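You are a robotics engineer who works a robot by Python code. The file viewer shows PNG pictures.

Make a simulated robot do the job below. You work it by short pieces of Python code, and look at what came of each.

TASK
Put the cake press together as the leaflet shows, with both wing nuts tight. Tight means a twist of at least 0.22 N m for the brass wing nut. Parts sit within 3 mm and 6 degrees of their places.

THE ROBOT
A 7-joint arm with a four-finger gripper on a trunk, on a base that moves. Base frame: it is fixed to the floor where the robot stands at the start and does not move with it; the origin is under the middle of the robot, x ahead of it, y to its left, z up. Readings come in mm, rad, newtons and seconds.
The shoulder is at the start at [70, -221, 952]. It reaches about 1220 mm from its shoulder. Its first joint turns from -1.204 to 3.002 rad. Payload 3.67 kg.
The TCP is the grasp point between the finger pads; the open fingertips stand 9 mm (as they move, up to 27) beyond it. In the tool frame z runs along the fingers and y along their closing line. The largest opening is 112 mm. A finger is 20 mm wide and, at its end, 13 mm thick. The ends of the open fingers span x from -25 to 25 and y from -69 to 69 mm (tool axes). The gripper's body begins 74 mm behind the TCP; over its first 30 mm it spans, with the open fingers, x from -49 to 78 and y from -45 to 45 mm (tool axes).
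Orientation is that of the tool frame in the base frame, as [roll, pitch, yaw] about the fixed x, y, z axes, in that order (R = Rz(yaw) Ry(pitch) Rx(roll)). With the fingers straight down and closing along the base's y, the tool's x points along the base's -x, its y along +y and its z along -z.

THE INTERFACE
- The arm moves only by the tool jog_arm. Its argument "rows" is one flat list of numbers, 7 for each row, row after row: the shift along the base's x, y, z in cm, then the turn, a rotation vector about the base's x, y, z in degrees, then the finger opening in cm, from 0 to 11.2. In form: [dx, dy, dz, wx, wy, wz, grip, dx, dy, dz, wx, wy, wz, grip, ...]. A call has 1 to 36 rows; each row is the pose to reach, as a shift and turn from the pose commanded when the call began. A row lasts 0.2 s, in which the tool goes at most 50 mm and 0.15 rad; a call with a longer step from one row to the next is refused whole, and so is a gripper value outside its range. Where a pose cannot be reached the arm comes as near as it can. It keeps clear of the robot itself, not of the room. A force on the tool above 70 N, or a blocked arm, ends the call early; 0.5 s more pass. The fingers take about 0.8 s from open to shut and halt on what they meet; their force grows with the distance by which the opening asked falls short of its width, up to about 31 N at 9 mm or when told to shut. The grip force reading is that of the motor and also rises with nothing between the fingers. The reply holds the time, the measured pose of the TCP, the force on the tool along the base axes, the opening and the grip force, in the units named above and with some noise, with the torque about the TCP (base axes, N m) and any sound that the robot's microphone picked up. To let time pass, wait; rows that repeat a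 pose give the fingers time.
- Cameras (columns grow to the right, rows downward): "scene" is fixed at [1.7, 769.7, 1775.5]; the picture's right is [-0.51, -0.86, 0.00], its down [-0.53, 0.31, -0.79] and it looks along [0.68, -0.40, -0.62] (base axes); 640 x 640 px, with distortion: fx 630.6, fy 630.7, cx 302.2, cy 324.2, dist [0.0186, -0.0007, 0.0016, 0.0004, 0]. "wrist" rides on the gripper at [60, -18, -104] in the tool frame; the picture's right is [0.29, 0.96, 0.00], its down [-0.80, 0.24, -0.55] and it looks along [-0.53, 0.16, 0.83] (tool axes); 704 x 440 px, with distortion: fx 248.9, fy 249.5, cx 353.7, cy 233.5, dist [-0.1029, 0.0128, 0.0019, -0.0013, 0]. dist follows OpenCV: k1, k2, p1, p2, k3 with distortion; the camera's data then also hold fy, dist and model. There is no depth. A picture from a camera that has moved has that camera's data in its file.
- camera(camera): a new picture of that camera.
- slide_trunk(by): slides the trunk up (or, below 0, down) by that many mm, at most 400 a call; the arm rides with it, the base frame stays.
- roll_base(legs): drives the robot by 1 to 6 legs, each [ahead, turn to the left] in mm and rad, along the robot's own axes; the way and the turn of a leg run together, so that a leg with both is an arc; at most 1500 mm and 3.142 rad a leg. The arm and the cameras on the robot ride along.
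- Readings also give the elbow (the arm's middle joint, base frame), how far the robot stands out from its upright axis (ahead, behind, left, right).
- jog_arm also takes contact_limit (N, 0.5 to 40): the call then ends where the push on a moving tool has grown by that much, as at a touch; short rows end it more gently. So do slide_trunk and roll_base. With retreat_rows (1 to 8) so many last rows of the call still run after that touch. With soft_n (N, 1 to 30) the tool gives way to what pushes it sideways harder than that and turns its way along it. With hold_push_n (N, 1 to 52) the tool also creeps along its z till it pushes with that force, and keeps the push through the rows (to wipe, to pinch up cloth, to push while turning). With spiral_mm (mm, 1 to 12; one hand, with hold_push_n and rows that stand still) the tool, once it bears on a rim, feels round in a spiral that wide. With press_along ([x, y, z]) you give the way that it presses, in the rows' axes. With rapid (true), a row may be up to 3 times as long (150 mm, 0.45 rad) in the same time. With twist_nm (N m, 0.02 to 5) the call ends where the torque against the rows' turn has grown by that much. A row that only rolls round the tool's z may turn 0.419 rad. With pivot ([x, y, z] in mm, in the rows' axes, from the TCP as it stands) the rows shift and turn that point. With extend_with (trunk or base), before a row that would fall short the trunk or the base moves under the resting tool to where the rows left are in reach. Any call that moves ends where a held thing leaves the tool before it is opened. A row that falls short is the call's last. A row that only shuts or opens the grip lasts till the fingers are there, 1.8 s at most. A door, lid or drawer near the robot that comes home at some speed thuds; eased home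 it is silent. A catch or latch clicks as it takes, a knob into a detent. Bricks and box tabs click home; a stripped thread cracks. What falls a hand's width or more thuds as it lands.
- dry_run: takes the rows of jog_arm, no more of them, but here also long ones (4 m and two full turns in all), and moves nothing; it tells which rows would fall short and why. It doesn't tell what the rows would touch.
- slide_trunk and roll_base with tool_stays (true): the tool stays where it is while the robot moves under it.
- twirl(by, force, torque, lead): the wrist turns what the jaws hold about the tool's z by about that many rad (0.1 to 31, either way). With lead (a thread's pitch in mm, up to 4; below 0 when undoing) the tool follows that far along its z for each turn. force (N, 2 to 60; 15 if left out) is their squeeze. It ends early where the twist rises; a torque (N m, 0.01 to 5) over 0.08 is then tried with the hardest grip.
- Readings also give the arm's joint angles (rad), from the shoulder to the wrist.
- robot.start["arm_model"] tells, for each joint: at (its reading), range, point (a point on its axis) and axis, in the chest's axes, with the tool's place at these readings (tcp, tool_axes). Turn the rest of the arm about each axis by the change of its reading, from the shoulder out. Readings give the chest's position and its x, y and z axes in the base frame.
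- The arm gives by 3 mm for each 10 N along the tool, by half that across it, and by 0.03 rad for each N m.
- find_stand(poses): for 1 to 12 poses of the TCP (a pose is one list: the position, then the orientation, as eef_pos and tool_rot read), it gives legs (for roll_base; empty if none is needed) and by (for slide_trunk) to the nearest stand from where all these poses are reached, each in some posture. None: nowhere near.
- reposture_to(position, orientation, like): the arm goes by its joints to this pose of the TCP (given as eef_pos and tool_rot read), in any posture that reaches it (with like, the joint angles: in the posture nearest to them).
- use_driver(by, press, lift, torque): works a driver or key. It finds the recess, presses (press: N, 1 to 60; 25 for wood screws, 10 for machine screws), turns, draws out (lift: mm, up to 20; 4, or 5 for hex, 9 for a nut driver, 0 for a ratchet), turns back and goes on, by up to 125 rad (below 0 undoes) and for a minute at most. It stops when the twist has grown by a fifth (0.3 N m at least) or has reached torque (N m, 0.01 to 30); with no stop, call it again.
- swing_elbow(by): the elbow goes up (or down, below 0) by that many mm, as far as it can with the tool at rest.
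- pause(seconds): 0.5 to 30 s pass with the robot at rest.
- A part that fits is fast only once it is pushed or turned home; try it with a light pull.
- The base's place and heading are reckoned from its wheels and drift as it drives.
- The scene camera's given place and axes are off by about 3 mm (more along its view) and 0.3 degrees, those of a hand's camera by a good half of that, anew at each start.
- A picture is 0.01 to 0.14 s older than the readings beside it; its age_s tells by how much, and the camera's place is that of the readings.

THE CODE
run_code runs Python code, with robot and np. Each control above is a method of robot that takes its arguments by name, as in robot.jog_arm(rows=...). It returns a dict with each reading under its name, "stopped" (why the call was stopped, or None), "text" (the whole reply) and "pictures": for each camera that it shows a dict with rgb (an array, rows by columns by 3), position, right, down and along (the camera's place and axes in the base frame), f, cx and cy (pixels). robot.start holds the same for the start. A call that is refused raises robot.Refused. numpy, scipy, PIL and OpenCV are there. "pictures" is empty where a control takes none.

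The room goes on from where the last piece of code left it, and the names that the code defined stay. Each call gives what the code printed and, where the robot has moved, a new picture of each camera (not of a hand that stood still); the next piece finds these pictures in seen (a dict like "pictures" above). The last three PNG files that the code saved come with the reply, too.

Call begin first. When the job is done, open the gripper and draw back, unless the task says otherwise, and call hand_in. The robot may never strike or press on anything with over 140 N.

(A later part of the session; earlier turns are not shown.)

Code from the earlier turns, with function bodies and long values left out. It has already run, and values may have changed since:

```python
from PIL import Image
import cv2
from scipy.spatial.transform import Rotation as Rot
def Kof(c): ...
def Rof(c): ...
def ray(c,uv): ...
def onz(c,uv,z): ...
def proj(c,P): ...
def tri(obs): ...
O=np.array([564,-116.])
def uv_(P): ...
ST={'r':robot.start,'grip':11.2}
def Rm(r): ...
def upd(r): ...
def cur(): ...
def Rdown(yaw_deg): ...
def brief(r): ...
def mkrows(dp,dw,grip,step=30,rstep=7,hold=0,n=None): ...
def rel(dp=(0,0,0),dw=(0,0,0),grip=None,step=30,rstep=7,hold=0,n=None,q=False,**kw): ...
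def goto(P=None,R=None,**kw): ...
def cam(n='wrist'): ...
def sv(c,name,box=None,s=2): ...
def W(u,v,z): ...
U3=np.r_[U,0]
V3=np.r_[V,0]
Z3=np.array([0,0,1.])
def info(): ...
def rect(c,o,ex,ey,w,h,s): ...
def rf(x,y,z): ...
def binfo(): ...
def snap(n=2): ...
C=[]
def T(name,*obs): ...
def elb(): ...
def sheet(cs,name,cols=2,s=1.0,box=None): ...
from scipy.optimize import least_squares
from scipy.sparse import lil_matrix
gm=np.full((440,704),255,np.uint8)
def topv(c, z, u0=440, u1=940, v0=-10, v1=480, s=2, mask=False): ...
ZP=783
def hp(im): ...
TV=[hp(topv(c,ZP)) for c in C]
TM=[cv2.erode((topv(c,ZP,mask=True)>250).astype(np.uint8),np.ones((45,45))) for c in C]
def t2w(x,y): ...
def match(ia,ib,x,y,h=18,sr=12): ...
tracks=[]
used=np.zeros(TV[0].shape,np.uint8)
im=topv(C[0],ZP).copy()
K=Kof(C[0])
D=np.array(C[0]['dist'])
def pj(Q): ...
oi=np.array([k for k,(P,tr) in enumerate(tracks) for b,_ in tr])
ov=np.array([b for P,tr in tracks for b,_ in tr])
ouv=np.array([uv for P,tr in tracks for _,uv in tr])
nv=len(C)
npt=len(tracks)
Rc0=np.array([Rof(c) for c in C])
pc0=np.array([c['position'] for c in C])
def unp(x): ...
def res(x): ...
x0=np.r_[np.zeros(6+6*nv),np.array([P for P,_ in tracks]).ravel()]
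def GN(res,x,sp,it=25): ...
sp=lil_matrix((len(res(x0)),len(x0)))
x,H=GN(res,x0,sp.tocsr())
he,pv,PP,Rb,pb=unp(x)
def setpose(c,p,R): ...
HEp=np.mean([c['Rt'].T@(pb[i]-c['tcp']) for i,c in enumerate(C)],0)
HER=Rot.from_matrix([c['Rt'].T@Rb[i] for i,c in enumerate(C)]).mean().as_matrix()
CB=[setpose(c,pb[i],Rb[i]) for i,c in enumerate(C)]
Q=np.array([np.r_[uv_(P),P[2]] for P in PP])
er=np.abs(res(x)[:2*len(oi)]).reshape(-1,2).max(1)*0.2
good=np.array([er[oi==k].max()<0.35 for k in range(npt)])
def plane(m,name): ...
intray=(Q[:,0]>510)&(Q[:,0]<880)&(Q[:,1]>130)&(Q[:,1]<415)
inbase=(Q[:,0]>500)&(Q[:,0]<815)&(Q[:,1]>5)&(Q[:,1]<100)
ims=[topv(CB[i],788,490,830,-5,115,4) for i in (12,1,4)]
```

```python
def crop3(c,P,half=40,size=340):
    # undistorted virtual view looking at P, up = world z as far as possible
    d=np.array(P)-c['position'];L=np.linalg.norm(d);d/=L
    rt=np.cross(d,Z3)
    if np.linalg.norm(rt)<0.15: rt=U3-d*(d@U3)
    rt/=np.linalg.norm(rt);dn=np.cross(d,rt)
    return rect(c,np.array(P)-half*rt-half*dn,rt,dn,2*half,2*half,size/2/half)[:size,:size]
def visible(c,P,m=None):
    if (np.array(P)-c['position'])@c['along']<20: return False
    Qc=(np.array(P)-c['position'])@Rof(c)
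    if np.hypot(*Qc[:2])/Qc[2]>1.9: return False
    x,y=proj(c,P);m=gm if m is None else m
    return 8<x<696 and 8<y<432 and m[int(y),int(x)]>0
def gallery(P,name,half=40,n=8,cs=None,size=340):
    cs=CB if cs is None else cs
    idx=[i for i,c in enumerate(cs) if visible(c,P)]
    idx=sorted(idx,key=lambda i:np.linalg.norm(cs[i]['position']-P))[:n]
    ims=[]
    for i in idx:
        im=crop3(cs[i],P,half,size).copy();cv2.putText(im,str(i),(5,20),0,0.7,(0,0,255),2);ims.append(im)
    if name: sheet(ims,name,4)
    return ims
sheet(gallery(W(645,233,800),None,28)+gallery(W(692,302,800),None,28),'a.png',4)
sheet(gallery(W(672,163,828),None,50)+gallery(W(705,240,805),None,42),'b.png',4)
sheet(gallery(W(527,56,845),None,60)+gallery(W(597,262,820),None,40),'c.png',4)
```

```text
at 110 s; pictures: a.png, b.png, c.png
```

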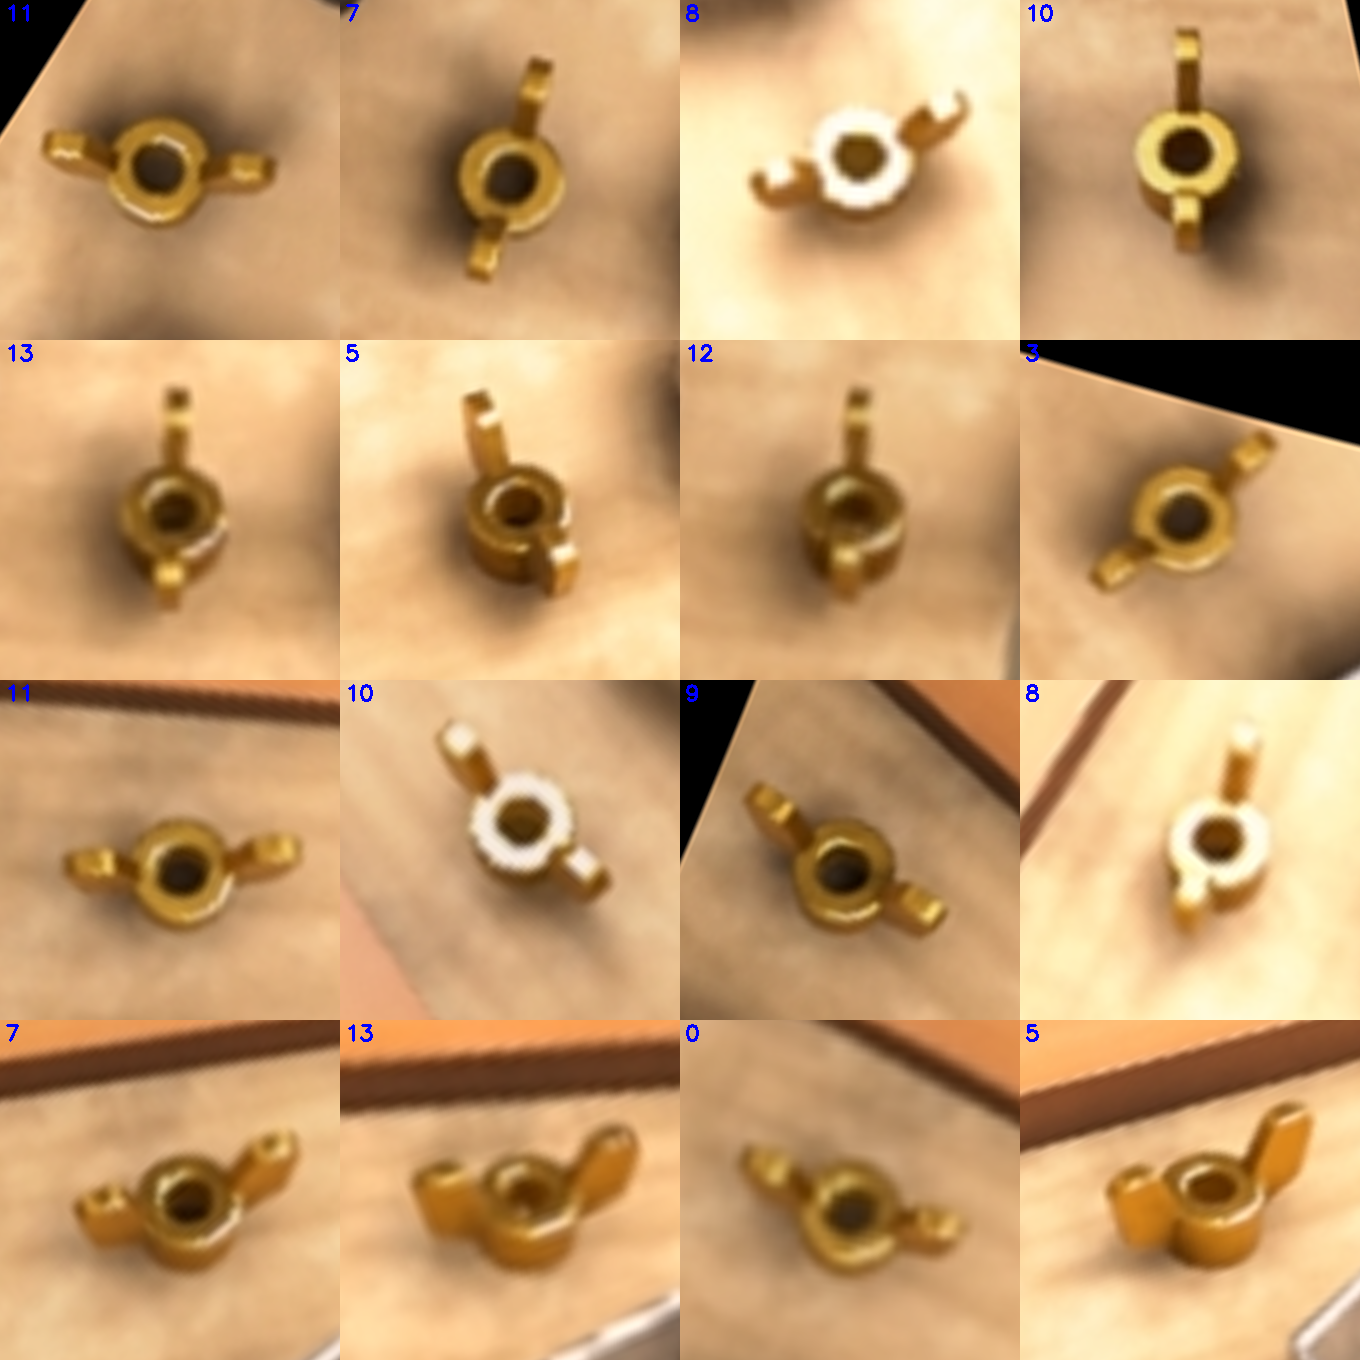

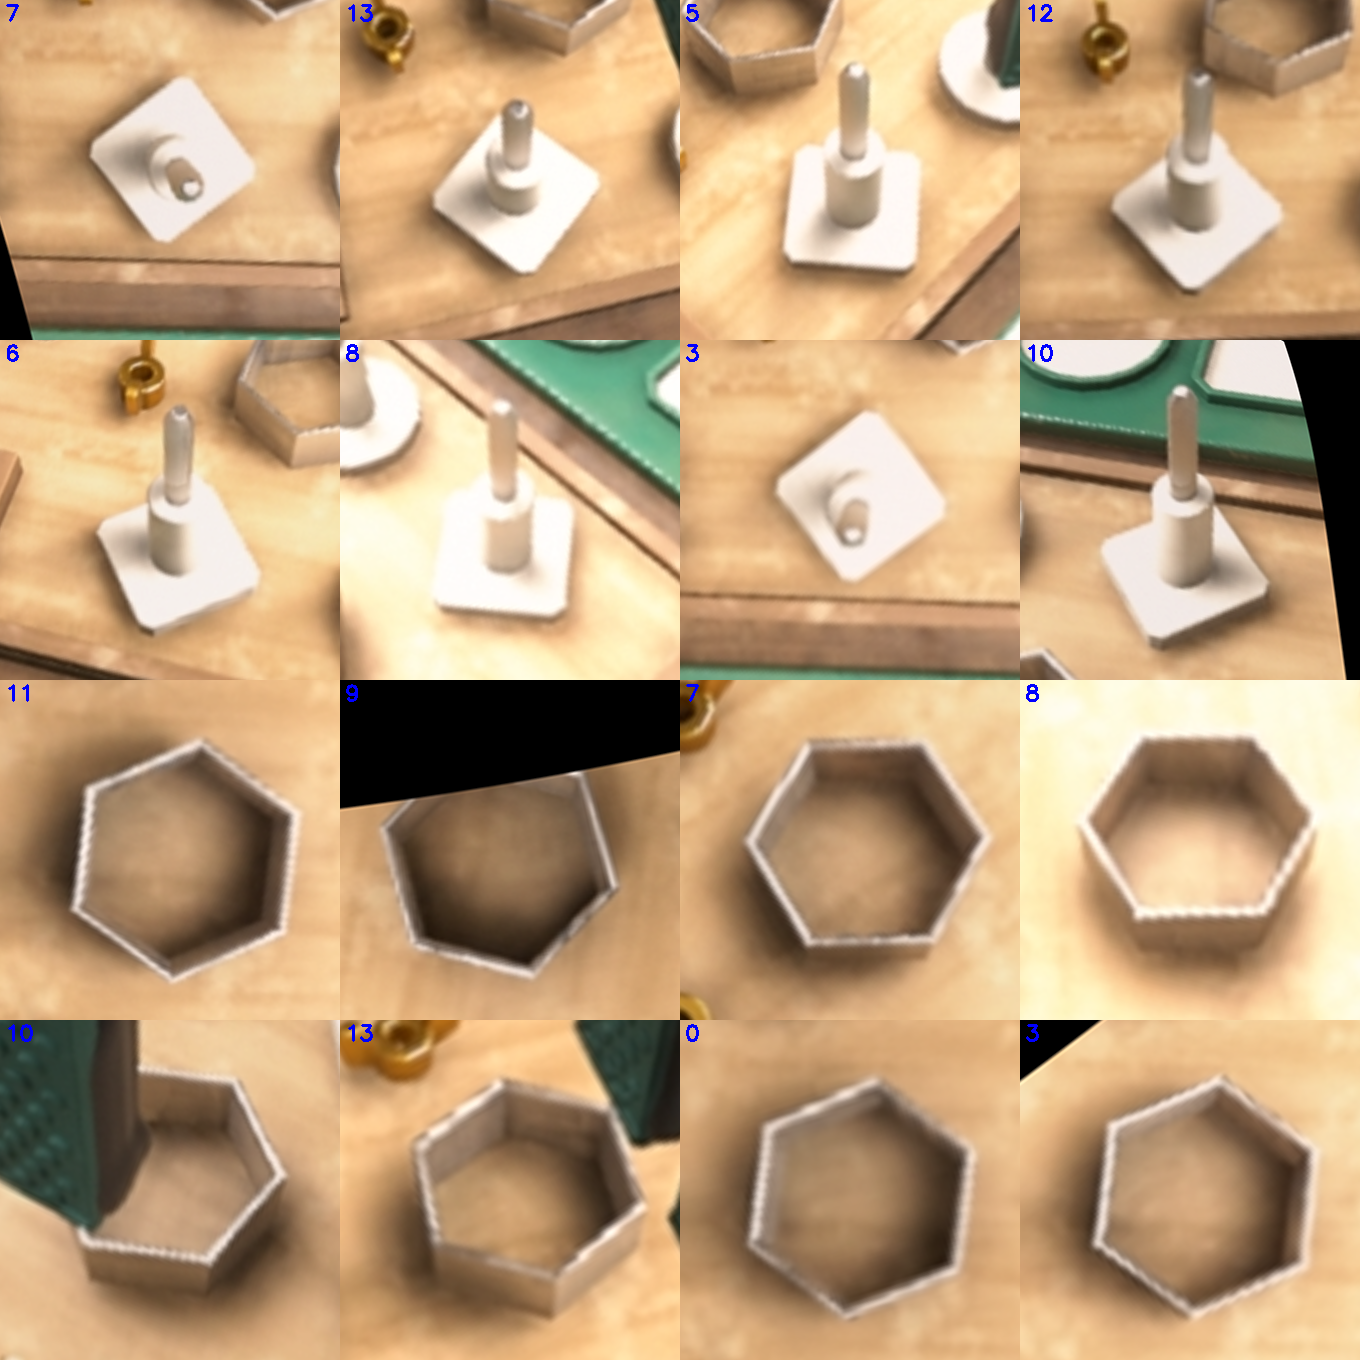

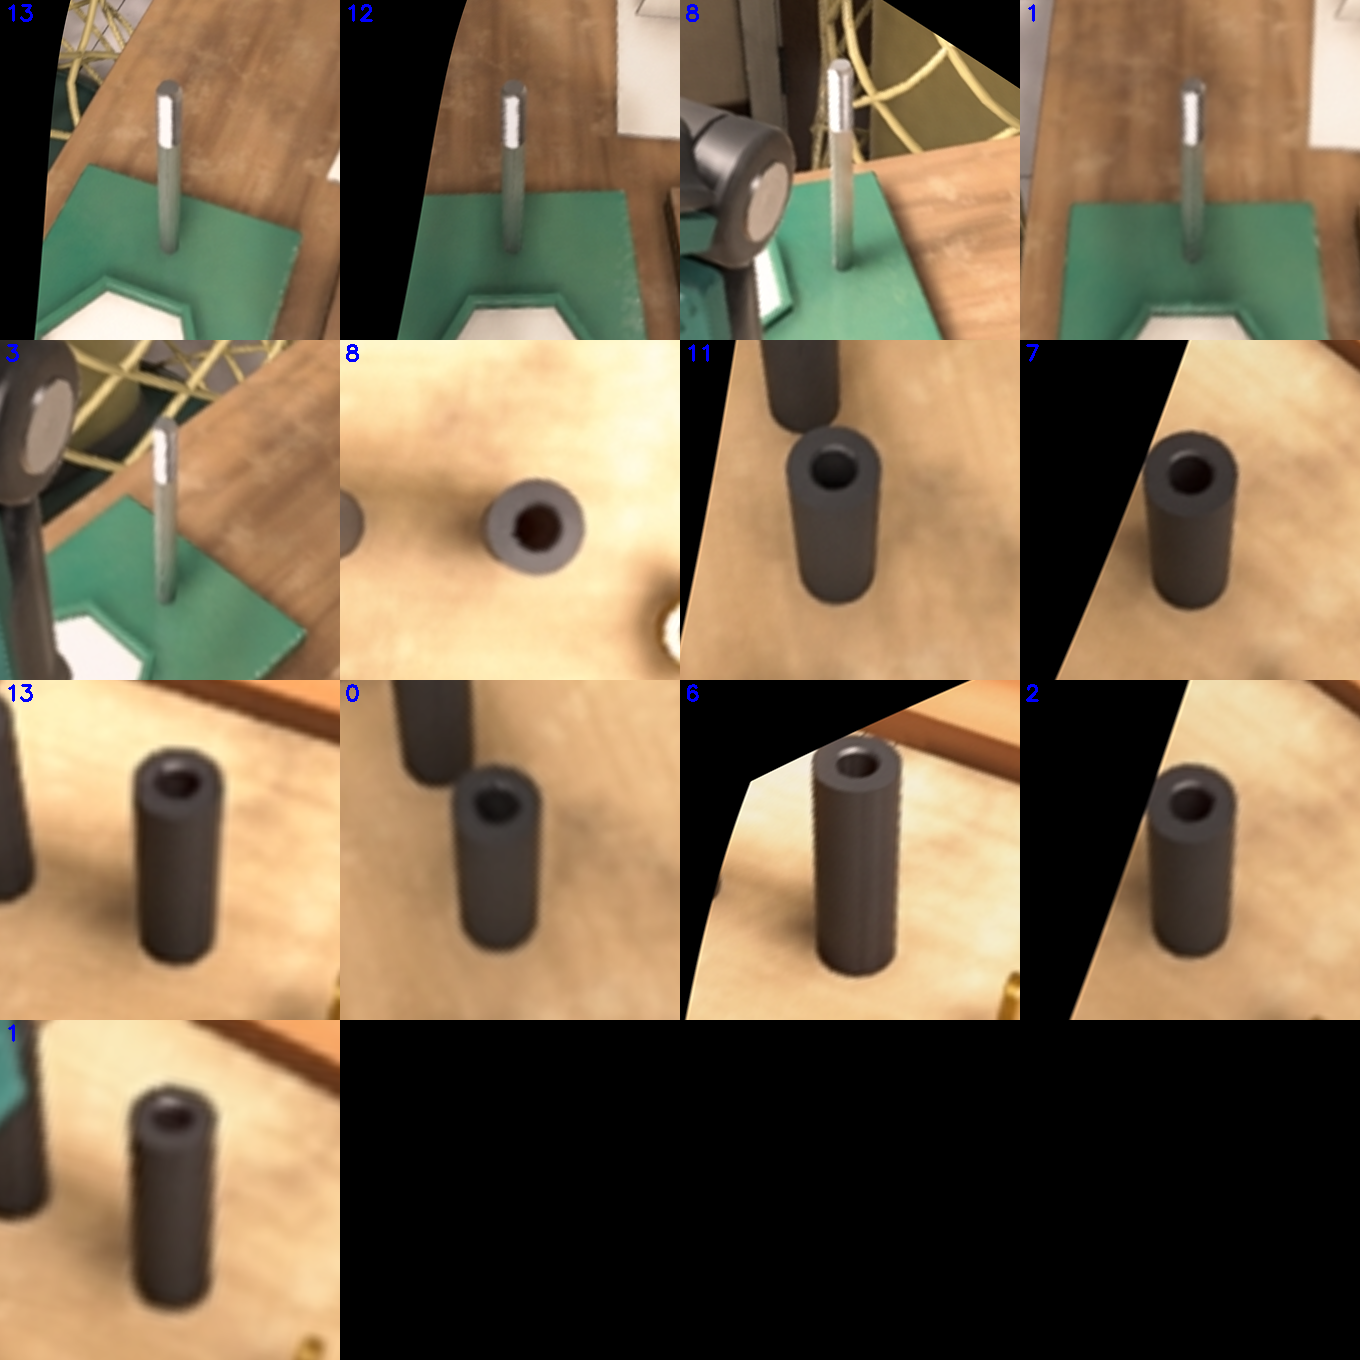

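```python
from scipy.ndimage import map_coordinates
M3=np.stack([U3,V3,Z3],1);O3=np.r_[O,0]
def Wn(q): return np.array(q,float)@M3.T+O3
def Tn(P): return (np.array(P,float)-O3)@M3
def pjT(c,q): return pj((Wn(q).reshape(-1,3)-c['position'])@Rof(c))
def outline(kind,a,ang=0,ch=4,n=48):
    # returns points and outward normals in 2D
    if kind=='rd':
        t=np.arange(n)*2*np.pi/n;N=np.c_[np.cos(t),np.sin(t)];return a*N,N
    k=6 if kind=='hex' else 4
    h=a*np.tan(np.pi/k)-(ch if kind=='sq' else 0)-2
    P=[];N=[]
    for i in range(k):
        t=np.radians(ang)+2*np.pi*i/k;nn=np.array([np.cos(t),np.sin(t)]);tt=np.array([-nn[1],nn[0]])
        for s in np.linspace(-h,h,n//k): P.append(a*nn+s*tt);N.append(nn)
    return np.array(P),np.array(N)
def ring(kind,cx,cy,z,a,ang=0,ch=4,n=48):
    P,N=outline(kind,a,ang,ch,n)
    return np.c_[P+[cx,cy],np.full(len(P),z)],np.c_[N,np.zeros(len(P))]
def cylsil(cx,cy,r,z0,z1,cp,n=10):
    d=np.array([cx,cy])-cp[:2];L=np.linalg.norm(d);d/=L;t=np.array([-d[1],d[0]]);s=min(r/L,0.99)
    P=[];N=[]
    for sg in (1,-1):
        nn=sg*t*np.sqrt(1-s*s)-d*s
        for z in np.linspace(z0,z1,n): P.append([cx+r*nn[0],cy+r*nn[1],z]);N.append([nn[0],nn[1],0])
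    return np.array(P),np.array(N)
def efit(model,x0,views,mode='edge',srs=(4,2.5,1.5,1.5),fix=(),mask=None,minresp=6,show=None,sig=0.6,half=45,quiet=False):
    # model(x,campos)->(P,N,Tg or None,valid). modes: edge (any colour step), ridge, dark (inside darker), bright (inside brighter)
    x=np.array(x0,float);free=[i for i in range(len(x)) if i not in fix]
    ims=[cv2.GaussianBlur(c['rgb'].astype(np.float32),(0,0),sig) for c in views]
    m_=gm if mask is None else mask
    for sr in srs:
        obs=[]
        for c,im in zip(views,ims):
            cp=Tn(c['position']);P,N,Tg,ok=model(x,cp)
            if Tg is None: Tg=np.cross(Z3,N)
            a=pjT(c,P);t=pjT(c,P+0.1*Tg)-a;t/=np.linalg.norm(t,axis=1,keepdims=True)+1e-12;nn=np.c_[-t[:,1],t[:,0]]
            nn*=np.sign(((pjT(c,P+0.1*N)-a)*nn).sum(1))[:,None]
            Qc=(Wn(P)-c['position'])@Rof(c)
            ok=ok&(Qc[:,2]>10)&(np.hypot(Qc[:,0],Qc[:,1])<1.9*Qc[:,2])&(a[:,0]>5)&(a[:,0]<698)&(a[:,1]>5)&(a[:,1]<434)
            ok[ok]=m_[a[ok,1].astype(int),a[ok,0].astype(int)]>0
            s=np.arange(-sr-2,sr+2.01,0.125);pp=a[:,None]+nn[:,None]*s[None,:,None]
            pr=np.stack([map_coordinates(im[...,k],[pp[...,1],pp[...,0]],order=1,mode='nearest') for k in range(3)],-1)
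            if mode=='ridge':
                g=pr[...,2];rs=g[:,16:-16]-(g[:,4:-28]+g[:,28:-4])/2
            else:
                d=pr[:,20:-12]-pr[:,12:-20]
                rs={'edge':lambda:np.linalg.norm(d,axis=2)/1.7,'dark':lambda:d.mean(2),'bright':lambda:-d.mean(2),'white':lambda:-d[...,2],'red':lambda:-d[...,0],'nred':lambda:d[...,0]}[mode]()
            s2=s[16:-16];j=rs.argmax(1);mx=rs.max(1)
            w=np.clip(rs-0.75*mx[:,None],0,None)*(np.abs(s2[None]-s2[j][:,None])<1.3)
            off=(w*s2).sum(1)/(w.sum(1)+1e-9)
            ok=ok&(mx>minresp)&(j>0)&(j<len(s2)-1)
            obs.append((c,cp,ok,a+nn*off[:,None],nn))
        def f(y):
            xx=x.copy();xx[free]=y
            return np.concatenate([((pjT(c,model(xx,cp)[0])-q)*nn).sum(1)[ok] for c,cp,ok,q,nn in obs])
        s=least_squares(f,x[free],loss='cauchy',f_scale=0.3+0.1*(sr-1.5),diff_step=None,jac='3-point');x[free]=s.x
    rr=f(s.x);sd=np.median(np.abs(rr))*1.48
    try: e=np.sqrt(np.diag(np.linalg.inv(s.jac.T@s.jac)))*sd*2
    except Exception: e=None
    if not quiet: print('fit',x,'n',len(rr),'sd %.2f'%sd,'err',e)
    if show is not None:
        for c,cp,ok,q,nn in obs:
            if ok.sum()<6: continue
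            P,N,Tg,v=model(x,cp);a=pjT(c,P[v]);cc=(a.min(0)+a.max(0))/2;h=(a.max(0)-a.min(0)).max()/2+8;sc=170/h
            im=cv2.warpAffine(c['rgb'],np.array([[sc,0,170-sc*cc[0]],[0,sc,170-sc*cc[1]]]),(340,340),flags=cv2.INTER_CUBIC)
            for b in a: cv2.circle(im,tuple(np.round(((b-cc)*sc+170)*16).astype(int)),20,(255,0,255),-1,cv2.LINE_AA,4)
            show.append(im)
    return x
def pocket(kind):
    def m(x,cp):
        P,N=ring(kind,x[0],x[1],0,x[2],x[3],6)
        facing=((cp-P)*N).sum(1)<0
        P[:,2]=np.where(facing,x[4],x[5]);return P,N,None,np.ones(len(P),bool)
    return m
def cutter(kind):
    def m(x,cp):
        P,N=ring(kind,x[0],x[1],x[4],x[2],x[3],4);return P,N,None,np.ones(len(P),bool)
    return m
def near(q,n=7,cs=None):
    cs=CB if cs is None else cs
    return sorted([c for c in cs if visible(c,Wn(q))],key=lambda c:np.linalg.norm(c['position']-Wn(q)))[:n]
PK={};CT={};sh=[]
for k,x0 in dict(hex=[581,55.5,27,-1,795,798],sq=[657,53.5,26,-1,795,798],rd=[733,52,29,0,795,798]).items():
    s_=[];PK[k]=efit(pocket(k),x0,near([x0[0],x0[1],795]),'red',fix=(3,) if k=='rd' else (),show=s_);sh+=s_[:4]
sheet(sh,'a.png',4);sh=[]
for k,x0 in dict(hex=[706,238,24.5,-5,816],sq=[845,266,23,42,816],rd=[553,184,27,0,816]).items():
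    s_=[];CT[k]=efit(cutter(k),x0,near([x0[0],x0[1],815]),'ridge',srs=(6,4,2.5,1.5,1.5),fix=(3,) if k=='rd' else (),show=s_);sh+=s_[:4]
sheet(sh,'b.png',4)
```

```text
fit [584.2   55.34  26.38  -1.44 796.07 799.35] n 238 sd 0.11 err [0.03 0.02 0.03 0.1  0.15 0.22]
fit [658.09  53.55  24.9   -1.41 796.06 798.08] n 286 sd 0.20 err [0.05 0.05 0.05 0.17 0.33 0.37]
fit [732.15  51.66  28.32   0.   796.01 791.67] n 306 sd 0.25 err [0.08 0.07 0.07 0.32 0.67]
fit [708.57 237.43  24.61  -6.51 813.87] n 282 sd 0.18 err [0.04 0.04 0.03 0.2  0.13]
fit [846.09 265.22  23.11  45.08 814.08] n 298 sd 0.13 err [0.06 0.04 0.02 0.12 0.1 ]
fit [556.84 184.21  26.67   0.   814.07] n 200 sd 0.25 err [0.11 0.08 0.06 0.19]
at 110 s; pictures: a.png, b.png
```

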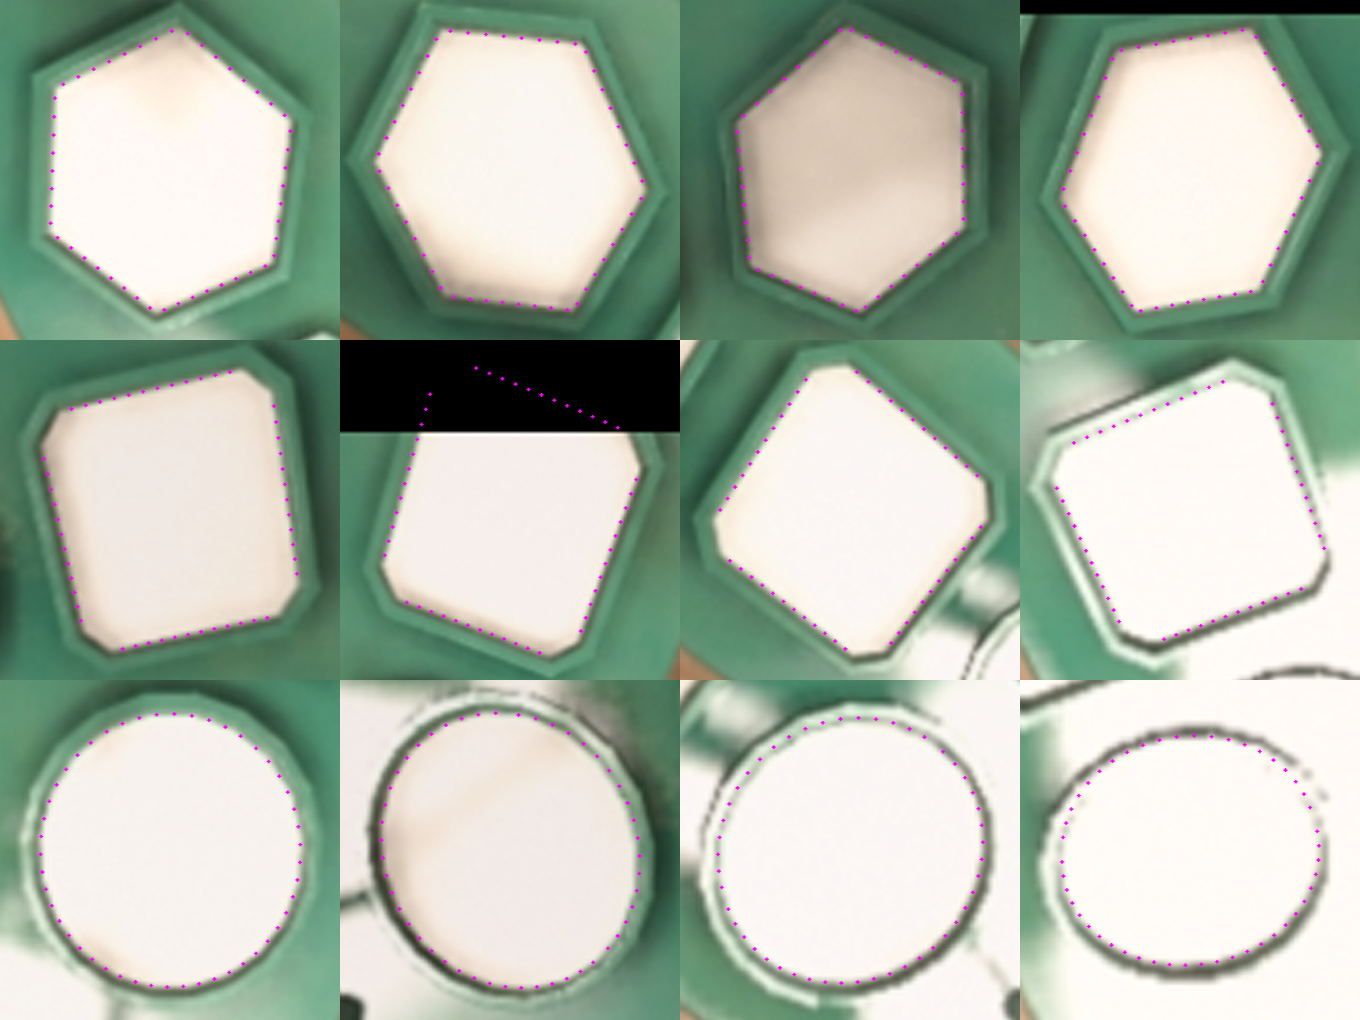

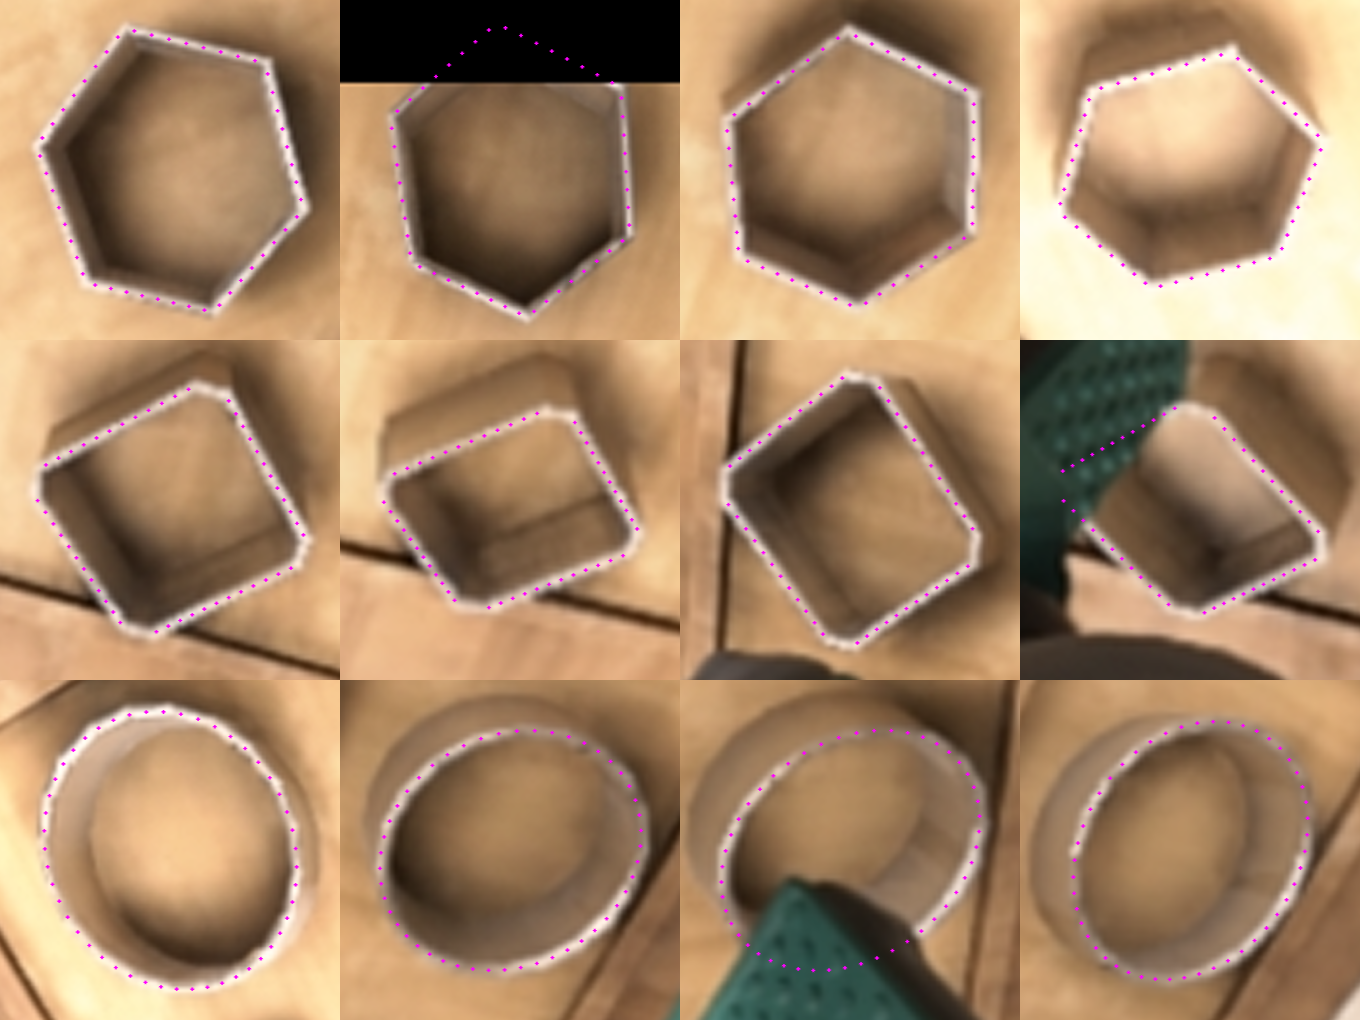

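```python
ZT=792.5
def cat(*parts):
    P=np.vstack([p[0] for p in parts]);N=np.vstack([p[1] for p in parts]);Tg=np.vstack([p[2] for p in parts]);ok=np.concatenate([p[3] for p in parts]);return P,N,Tg,ok
def prism(kind,cx,cy,a,ang,z0,z1,cp,n=48,ch=4):
    P,N=ring(kind,cx,cy,0,a,ang,ch,n);P[:,2]=np.where(((cp-P)*N).sum(1)>0,z0,z1);return P,N,np.cross(Z3,N),np.ones(len(P),bool)
def sil(cx,cy,r,z0,z1,cp,n=10):
    P,N=cylsil(cx,cy,r,z0,z1,cp,n);return P,N,np.tile(Z3,(len(P),1)),np.ones(len(P),bool)
def farcap(cx,cy,r,z,cp,n=24):
    P,N=ring('rd',cx,cy,z,r,n=n);d=cp-P;d[:,2]=0;d/=np.linalg.norm(d,axis=1,keepdims=True);return P,N,np.cross(Z3,N),(d*N).sum(1)<-0.3
def stampplate(kind):
    return lambda x,cp: prism(kind,x[0],x[1],x[2],x[3],x[4],x[5],cp)
SP={};sh=[]
for k,x0 in dict(hex=[842,161,22,-8,ZT+1,797],sq=[672,163,20.5,42,ZT+1,797],rd=[754,160,24,0,ZT+1,797]).items():
    s_=[];SP[k]=efit(stampplate(k),x0,near([x0[0],x0[1],795],9),'white',srs=(5,4,2.5,1.5,1.5),fix=(3,) if k=='rd' else (),show=s_);sh+=s_[:4]
sheet(sh,'a.png',4);sh=[]
def spacer(x,cp): return cat(prism('rd',x[0],x[1],x[2],0,x[3],x[4],cp,24),sil(x[0],x[1],x[2],x[3]+3,x[4]-3,cp))
SC={}
for k,x0 in dict(a=[597,262,9.5,ZT,850],b=[546,265,9.5,ZT,850]).items():
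    s_=[];SC[k]=efit(spacer,x0,near([x0[0],x0[1],820],9),'dark',srs=(7,5,4,2.5,1.5,1.5),show=s_);sh+=s_[:4]
def stud(x,cp): return cat(sil(x[0],x[1],x[2],805,x[3]-6,cp,30),farcap(x[0],x[1],x[4],x[3],cp))
SD={}
for k,x0 in dict(a=[528,56.8,4,892,3],b=[788,50.3,4,892,3]).items():
    s_=[];SD[k]=efit(stud,x0,near([x0[0],x0[1],850],9),'edge',srs=(3,2.5,1.5,1.5),fix=(4,),show=s_);sh+=s_[:4]
sheet(sh,'b.png',4)
Image.fromarray(np.vstack([topv(CB[i],804,530,870,320,410,4) for i in (11,0,7,10)])).save('c.png')
```

```text
fit [840.96 161.51  22.35  21.21 800.95 801.69] n 337 sd 0.15 err [0.07 0.03 0.05 0.19 0.15 0.15]
fit [674.3  163.62  20.94  37.23 800.78 801.29] n 402 sd 0.13 err [0.02 0.02 0.02 0.1  0.11 0.1 ]
fit [753.53 160.32  24.46   0.   800.83 801.74] n 347 sd 0.18 err [0.04 0.03 0.05 0.19 0.16]
fit [600.4  257.75   9.82 792.8  850.47] n 317 sd 0.18 err [0.05 0.04 0.03 0.17 0.15]
fit [550.45 259.13   9.82 793.03 850.8 ] n 163 sd 0.23 err [0.15 0.06 0.05 0.35 0.32]
fit [530.37  56.76   3.9  892.05   3.  ] n 257 sd 0.33 err [0.14 0.07 0.06 0.2 ]
fit [785.91  50.37   3.78 891.95   3.  ] n 426 sd 0.29 err [0.09 0.05 0.04 0.21]
at 110 s; pictures: a.png, b.png, c.png
```

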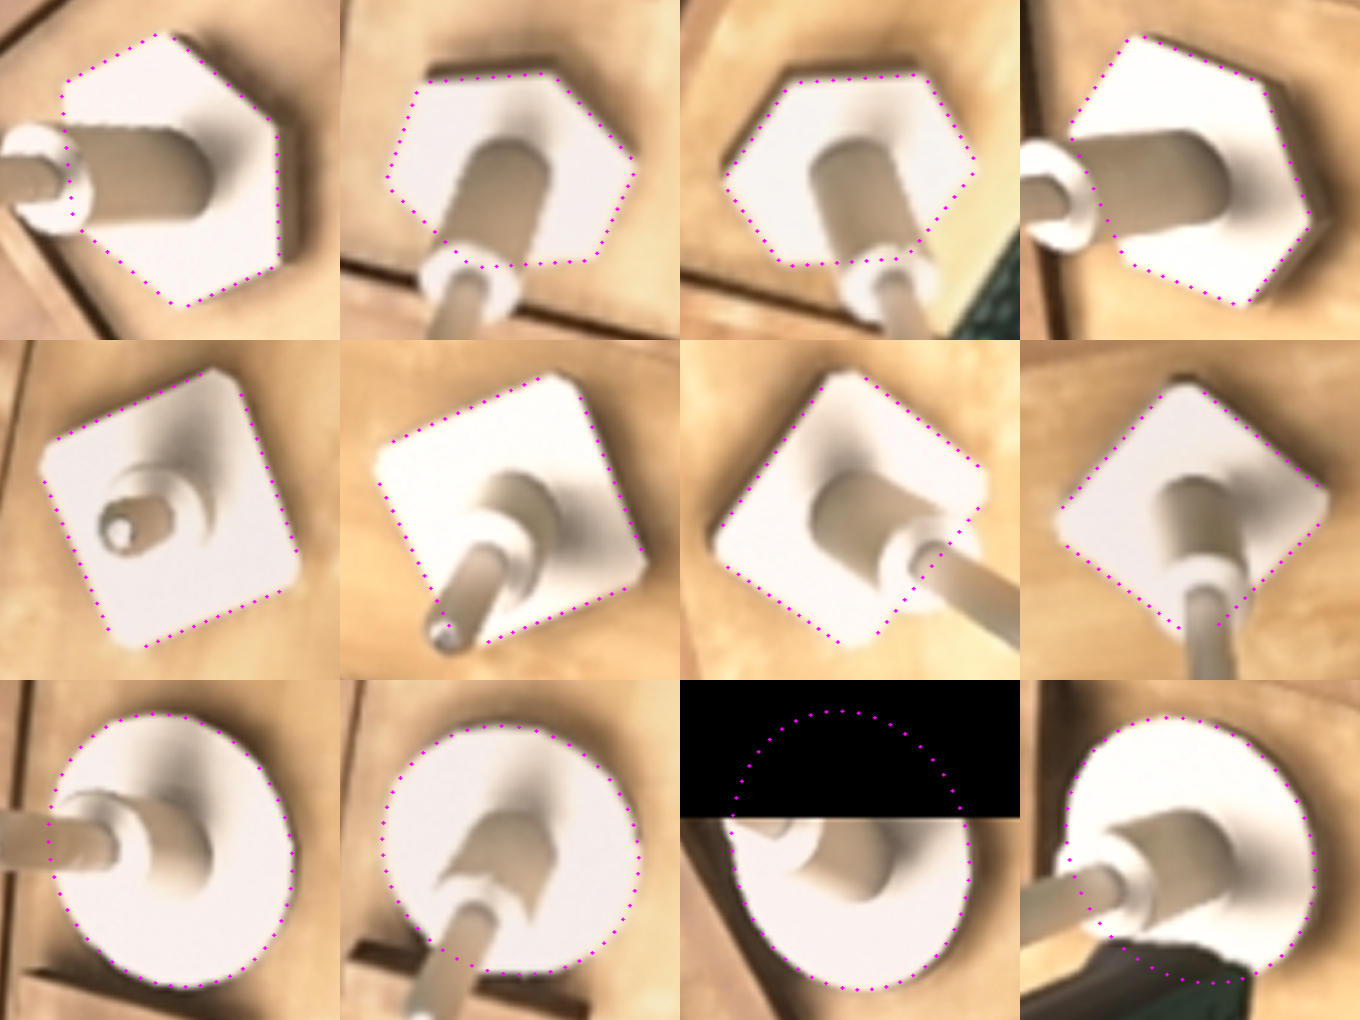

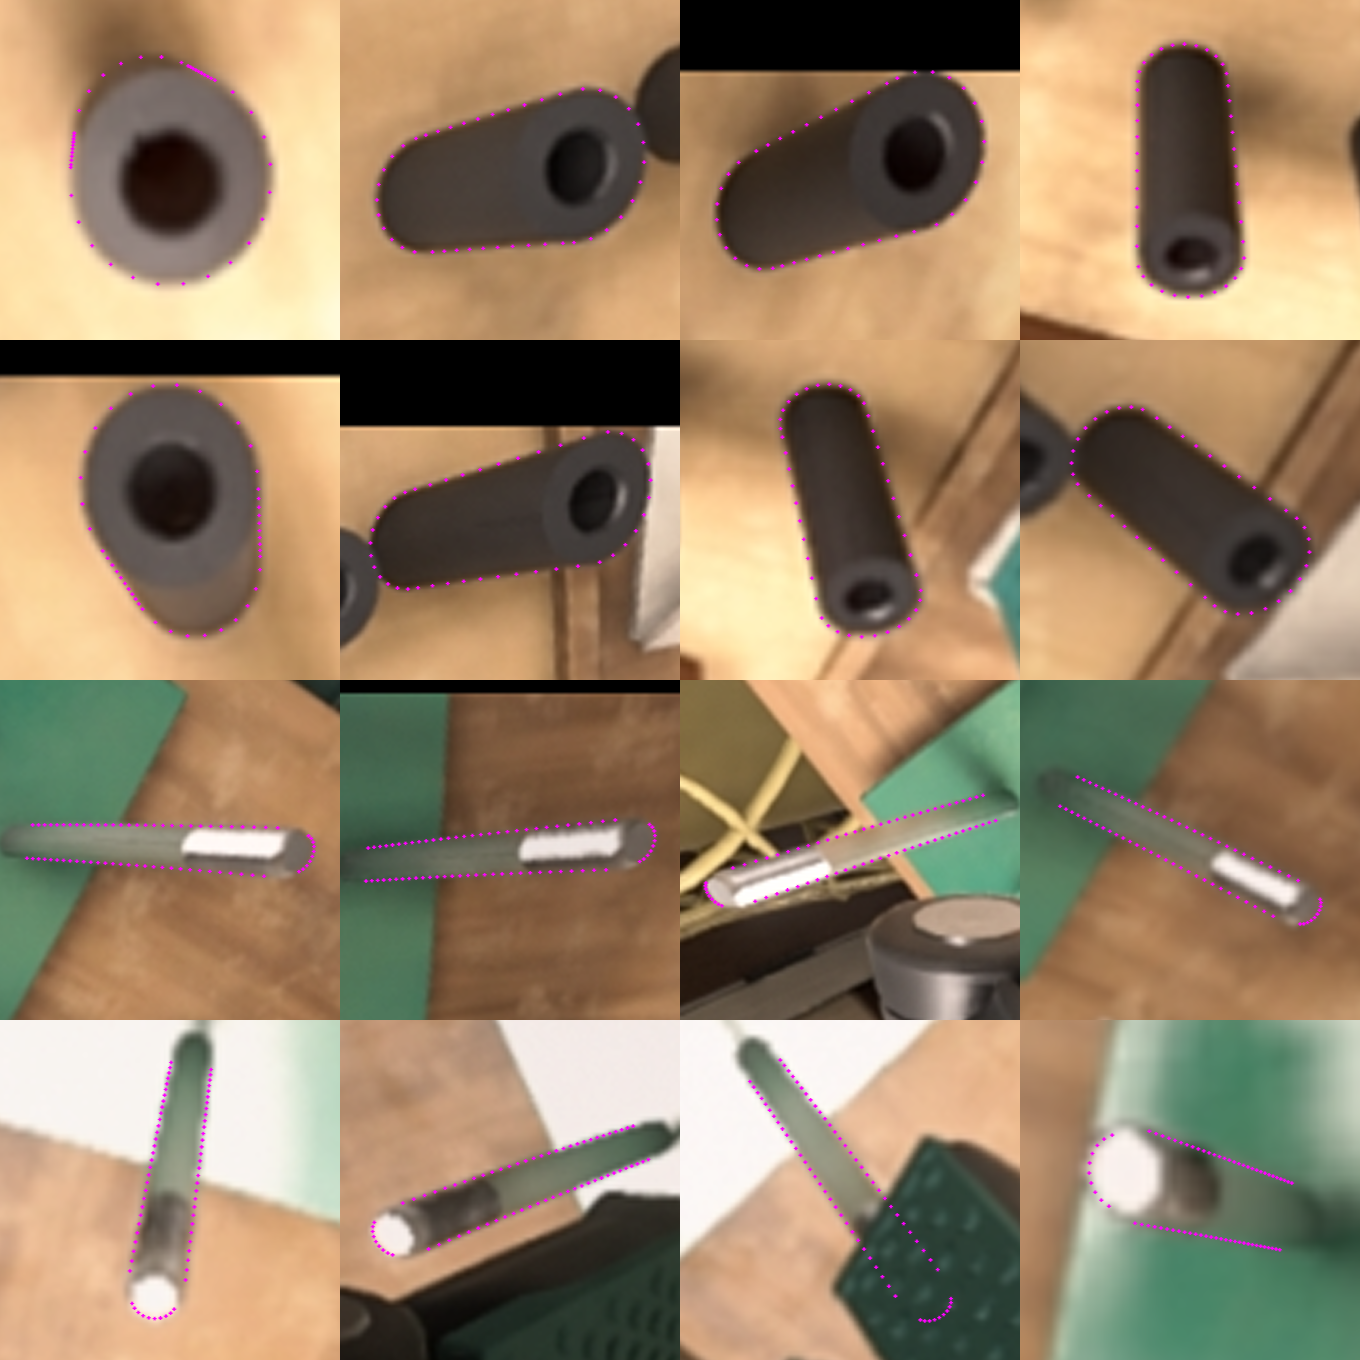

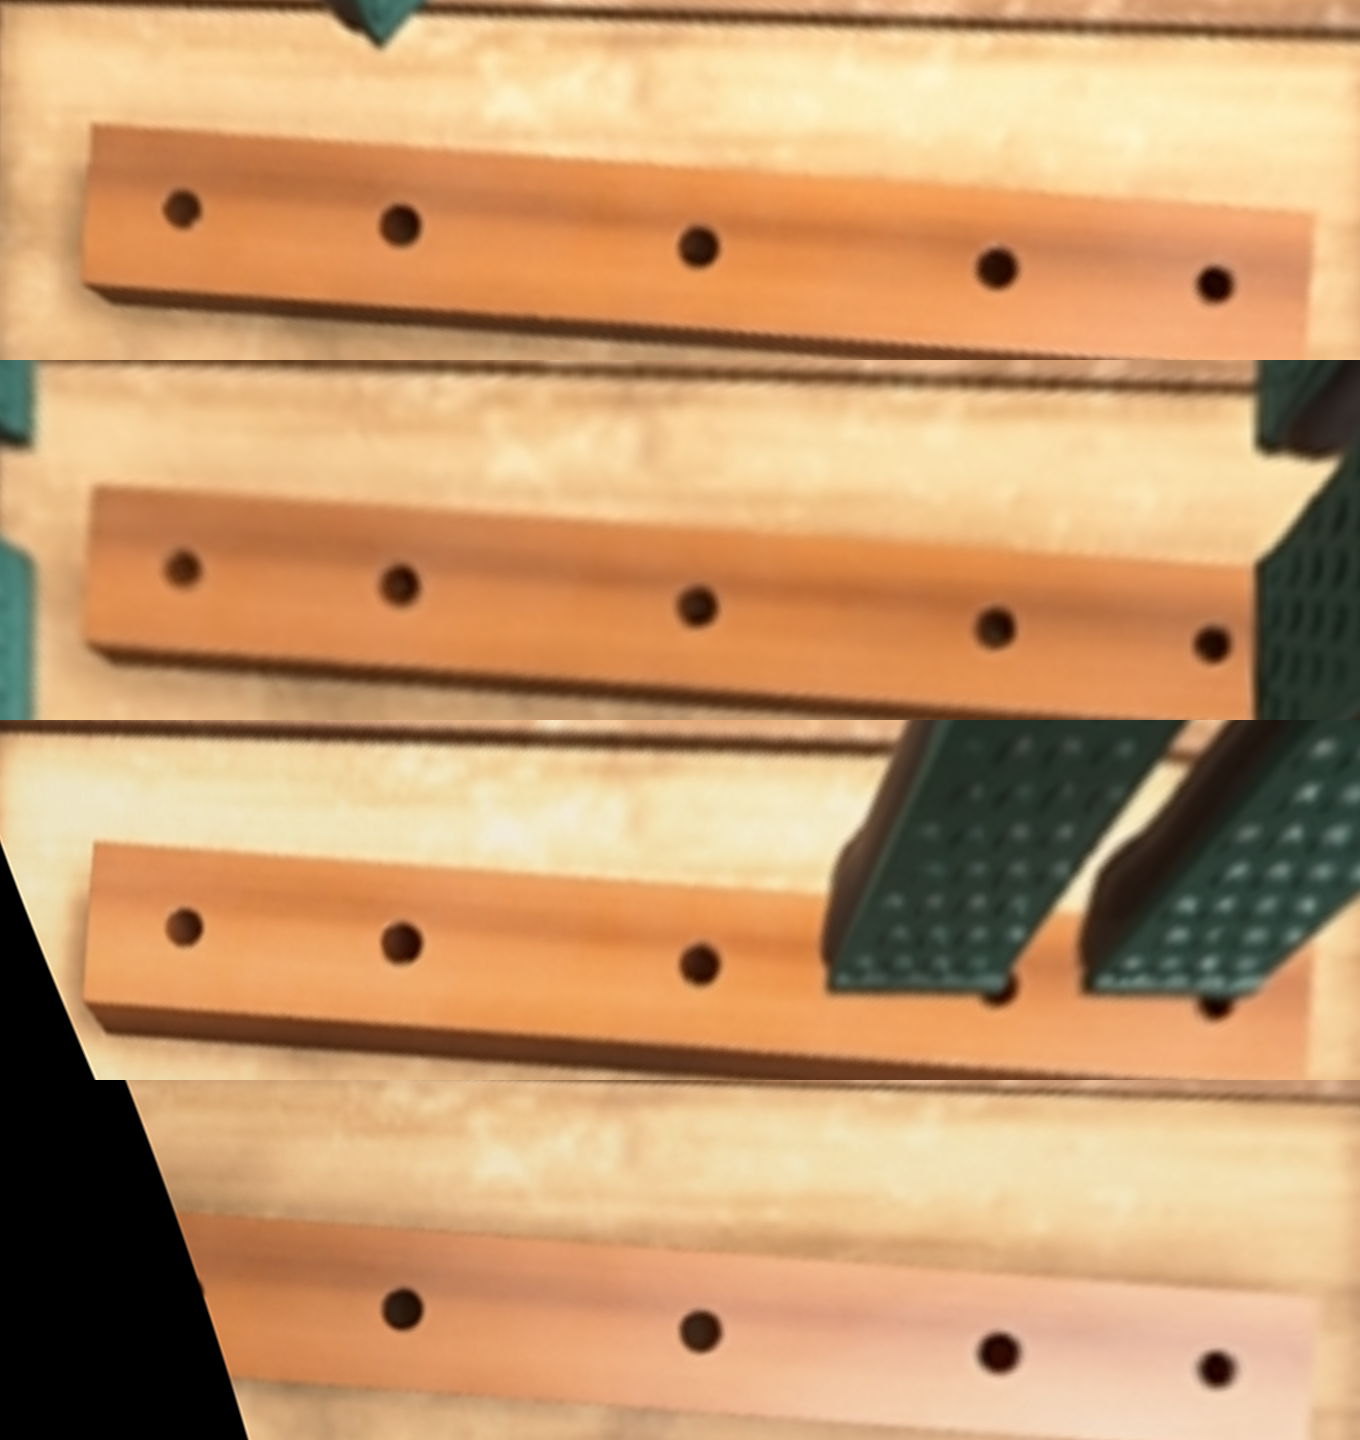

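```python
r=goto(W(700,300,950),Rdown(60));print(elb())
G={}
for g in (90,70,56,48,36,20,8,0):
    r=rel(grip=g,n=1,q=True);G[g]=snap(2);print(g,ST['r']['grip_width'],ST['r']['gripper_force'],ST['r']['eef_pos'])
sheet([G[g] for g in (90,70,56,48)],'a.png',2,2,(150,40,500,340))
sheet([G[g] for g in (36,20,8,0)],'b.png',2,2,(150,40,500,340))
```

```text
t 112.0 pos [1117.8, 406.6, 950.4] yaw 59.9 zax [0.004, -0.007, -1.0] F [-0.1, 0.2, -0.1] T [0.05, 0.01, 0.03] w 112.0 gf 0.0 stop None
    joints allow a turn about the tool's z of: [3.142, -4.363]
779
90 90.0 0.1 [1117.8, 408.1, 951.4]
70 70.2 0.0 [1118.3, 408.3, 951.0]
56 56.0 0.0 [1118.3, 407.8, 951.5]
48 47.8 0.0 [1117.0, 407.9, 950.2]
36 35.4 0.0 [1116.1, 407.2, 949.5]
20 19.7 0.0 [1116.7, 406.1, 950.9]
8 7.6 0.0 [1117.2, 406.4, 950.4]
0 0.0 25.2 [1117.4, 407.2, 950.2]
at 121 s; pictures: scene, wrist, a.png, b.png
```

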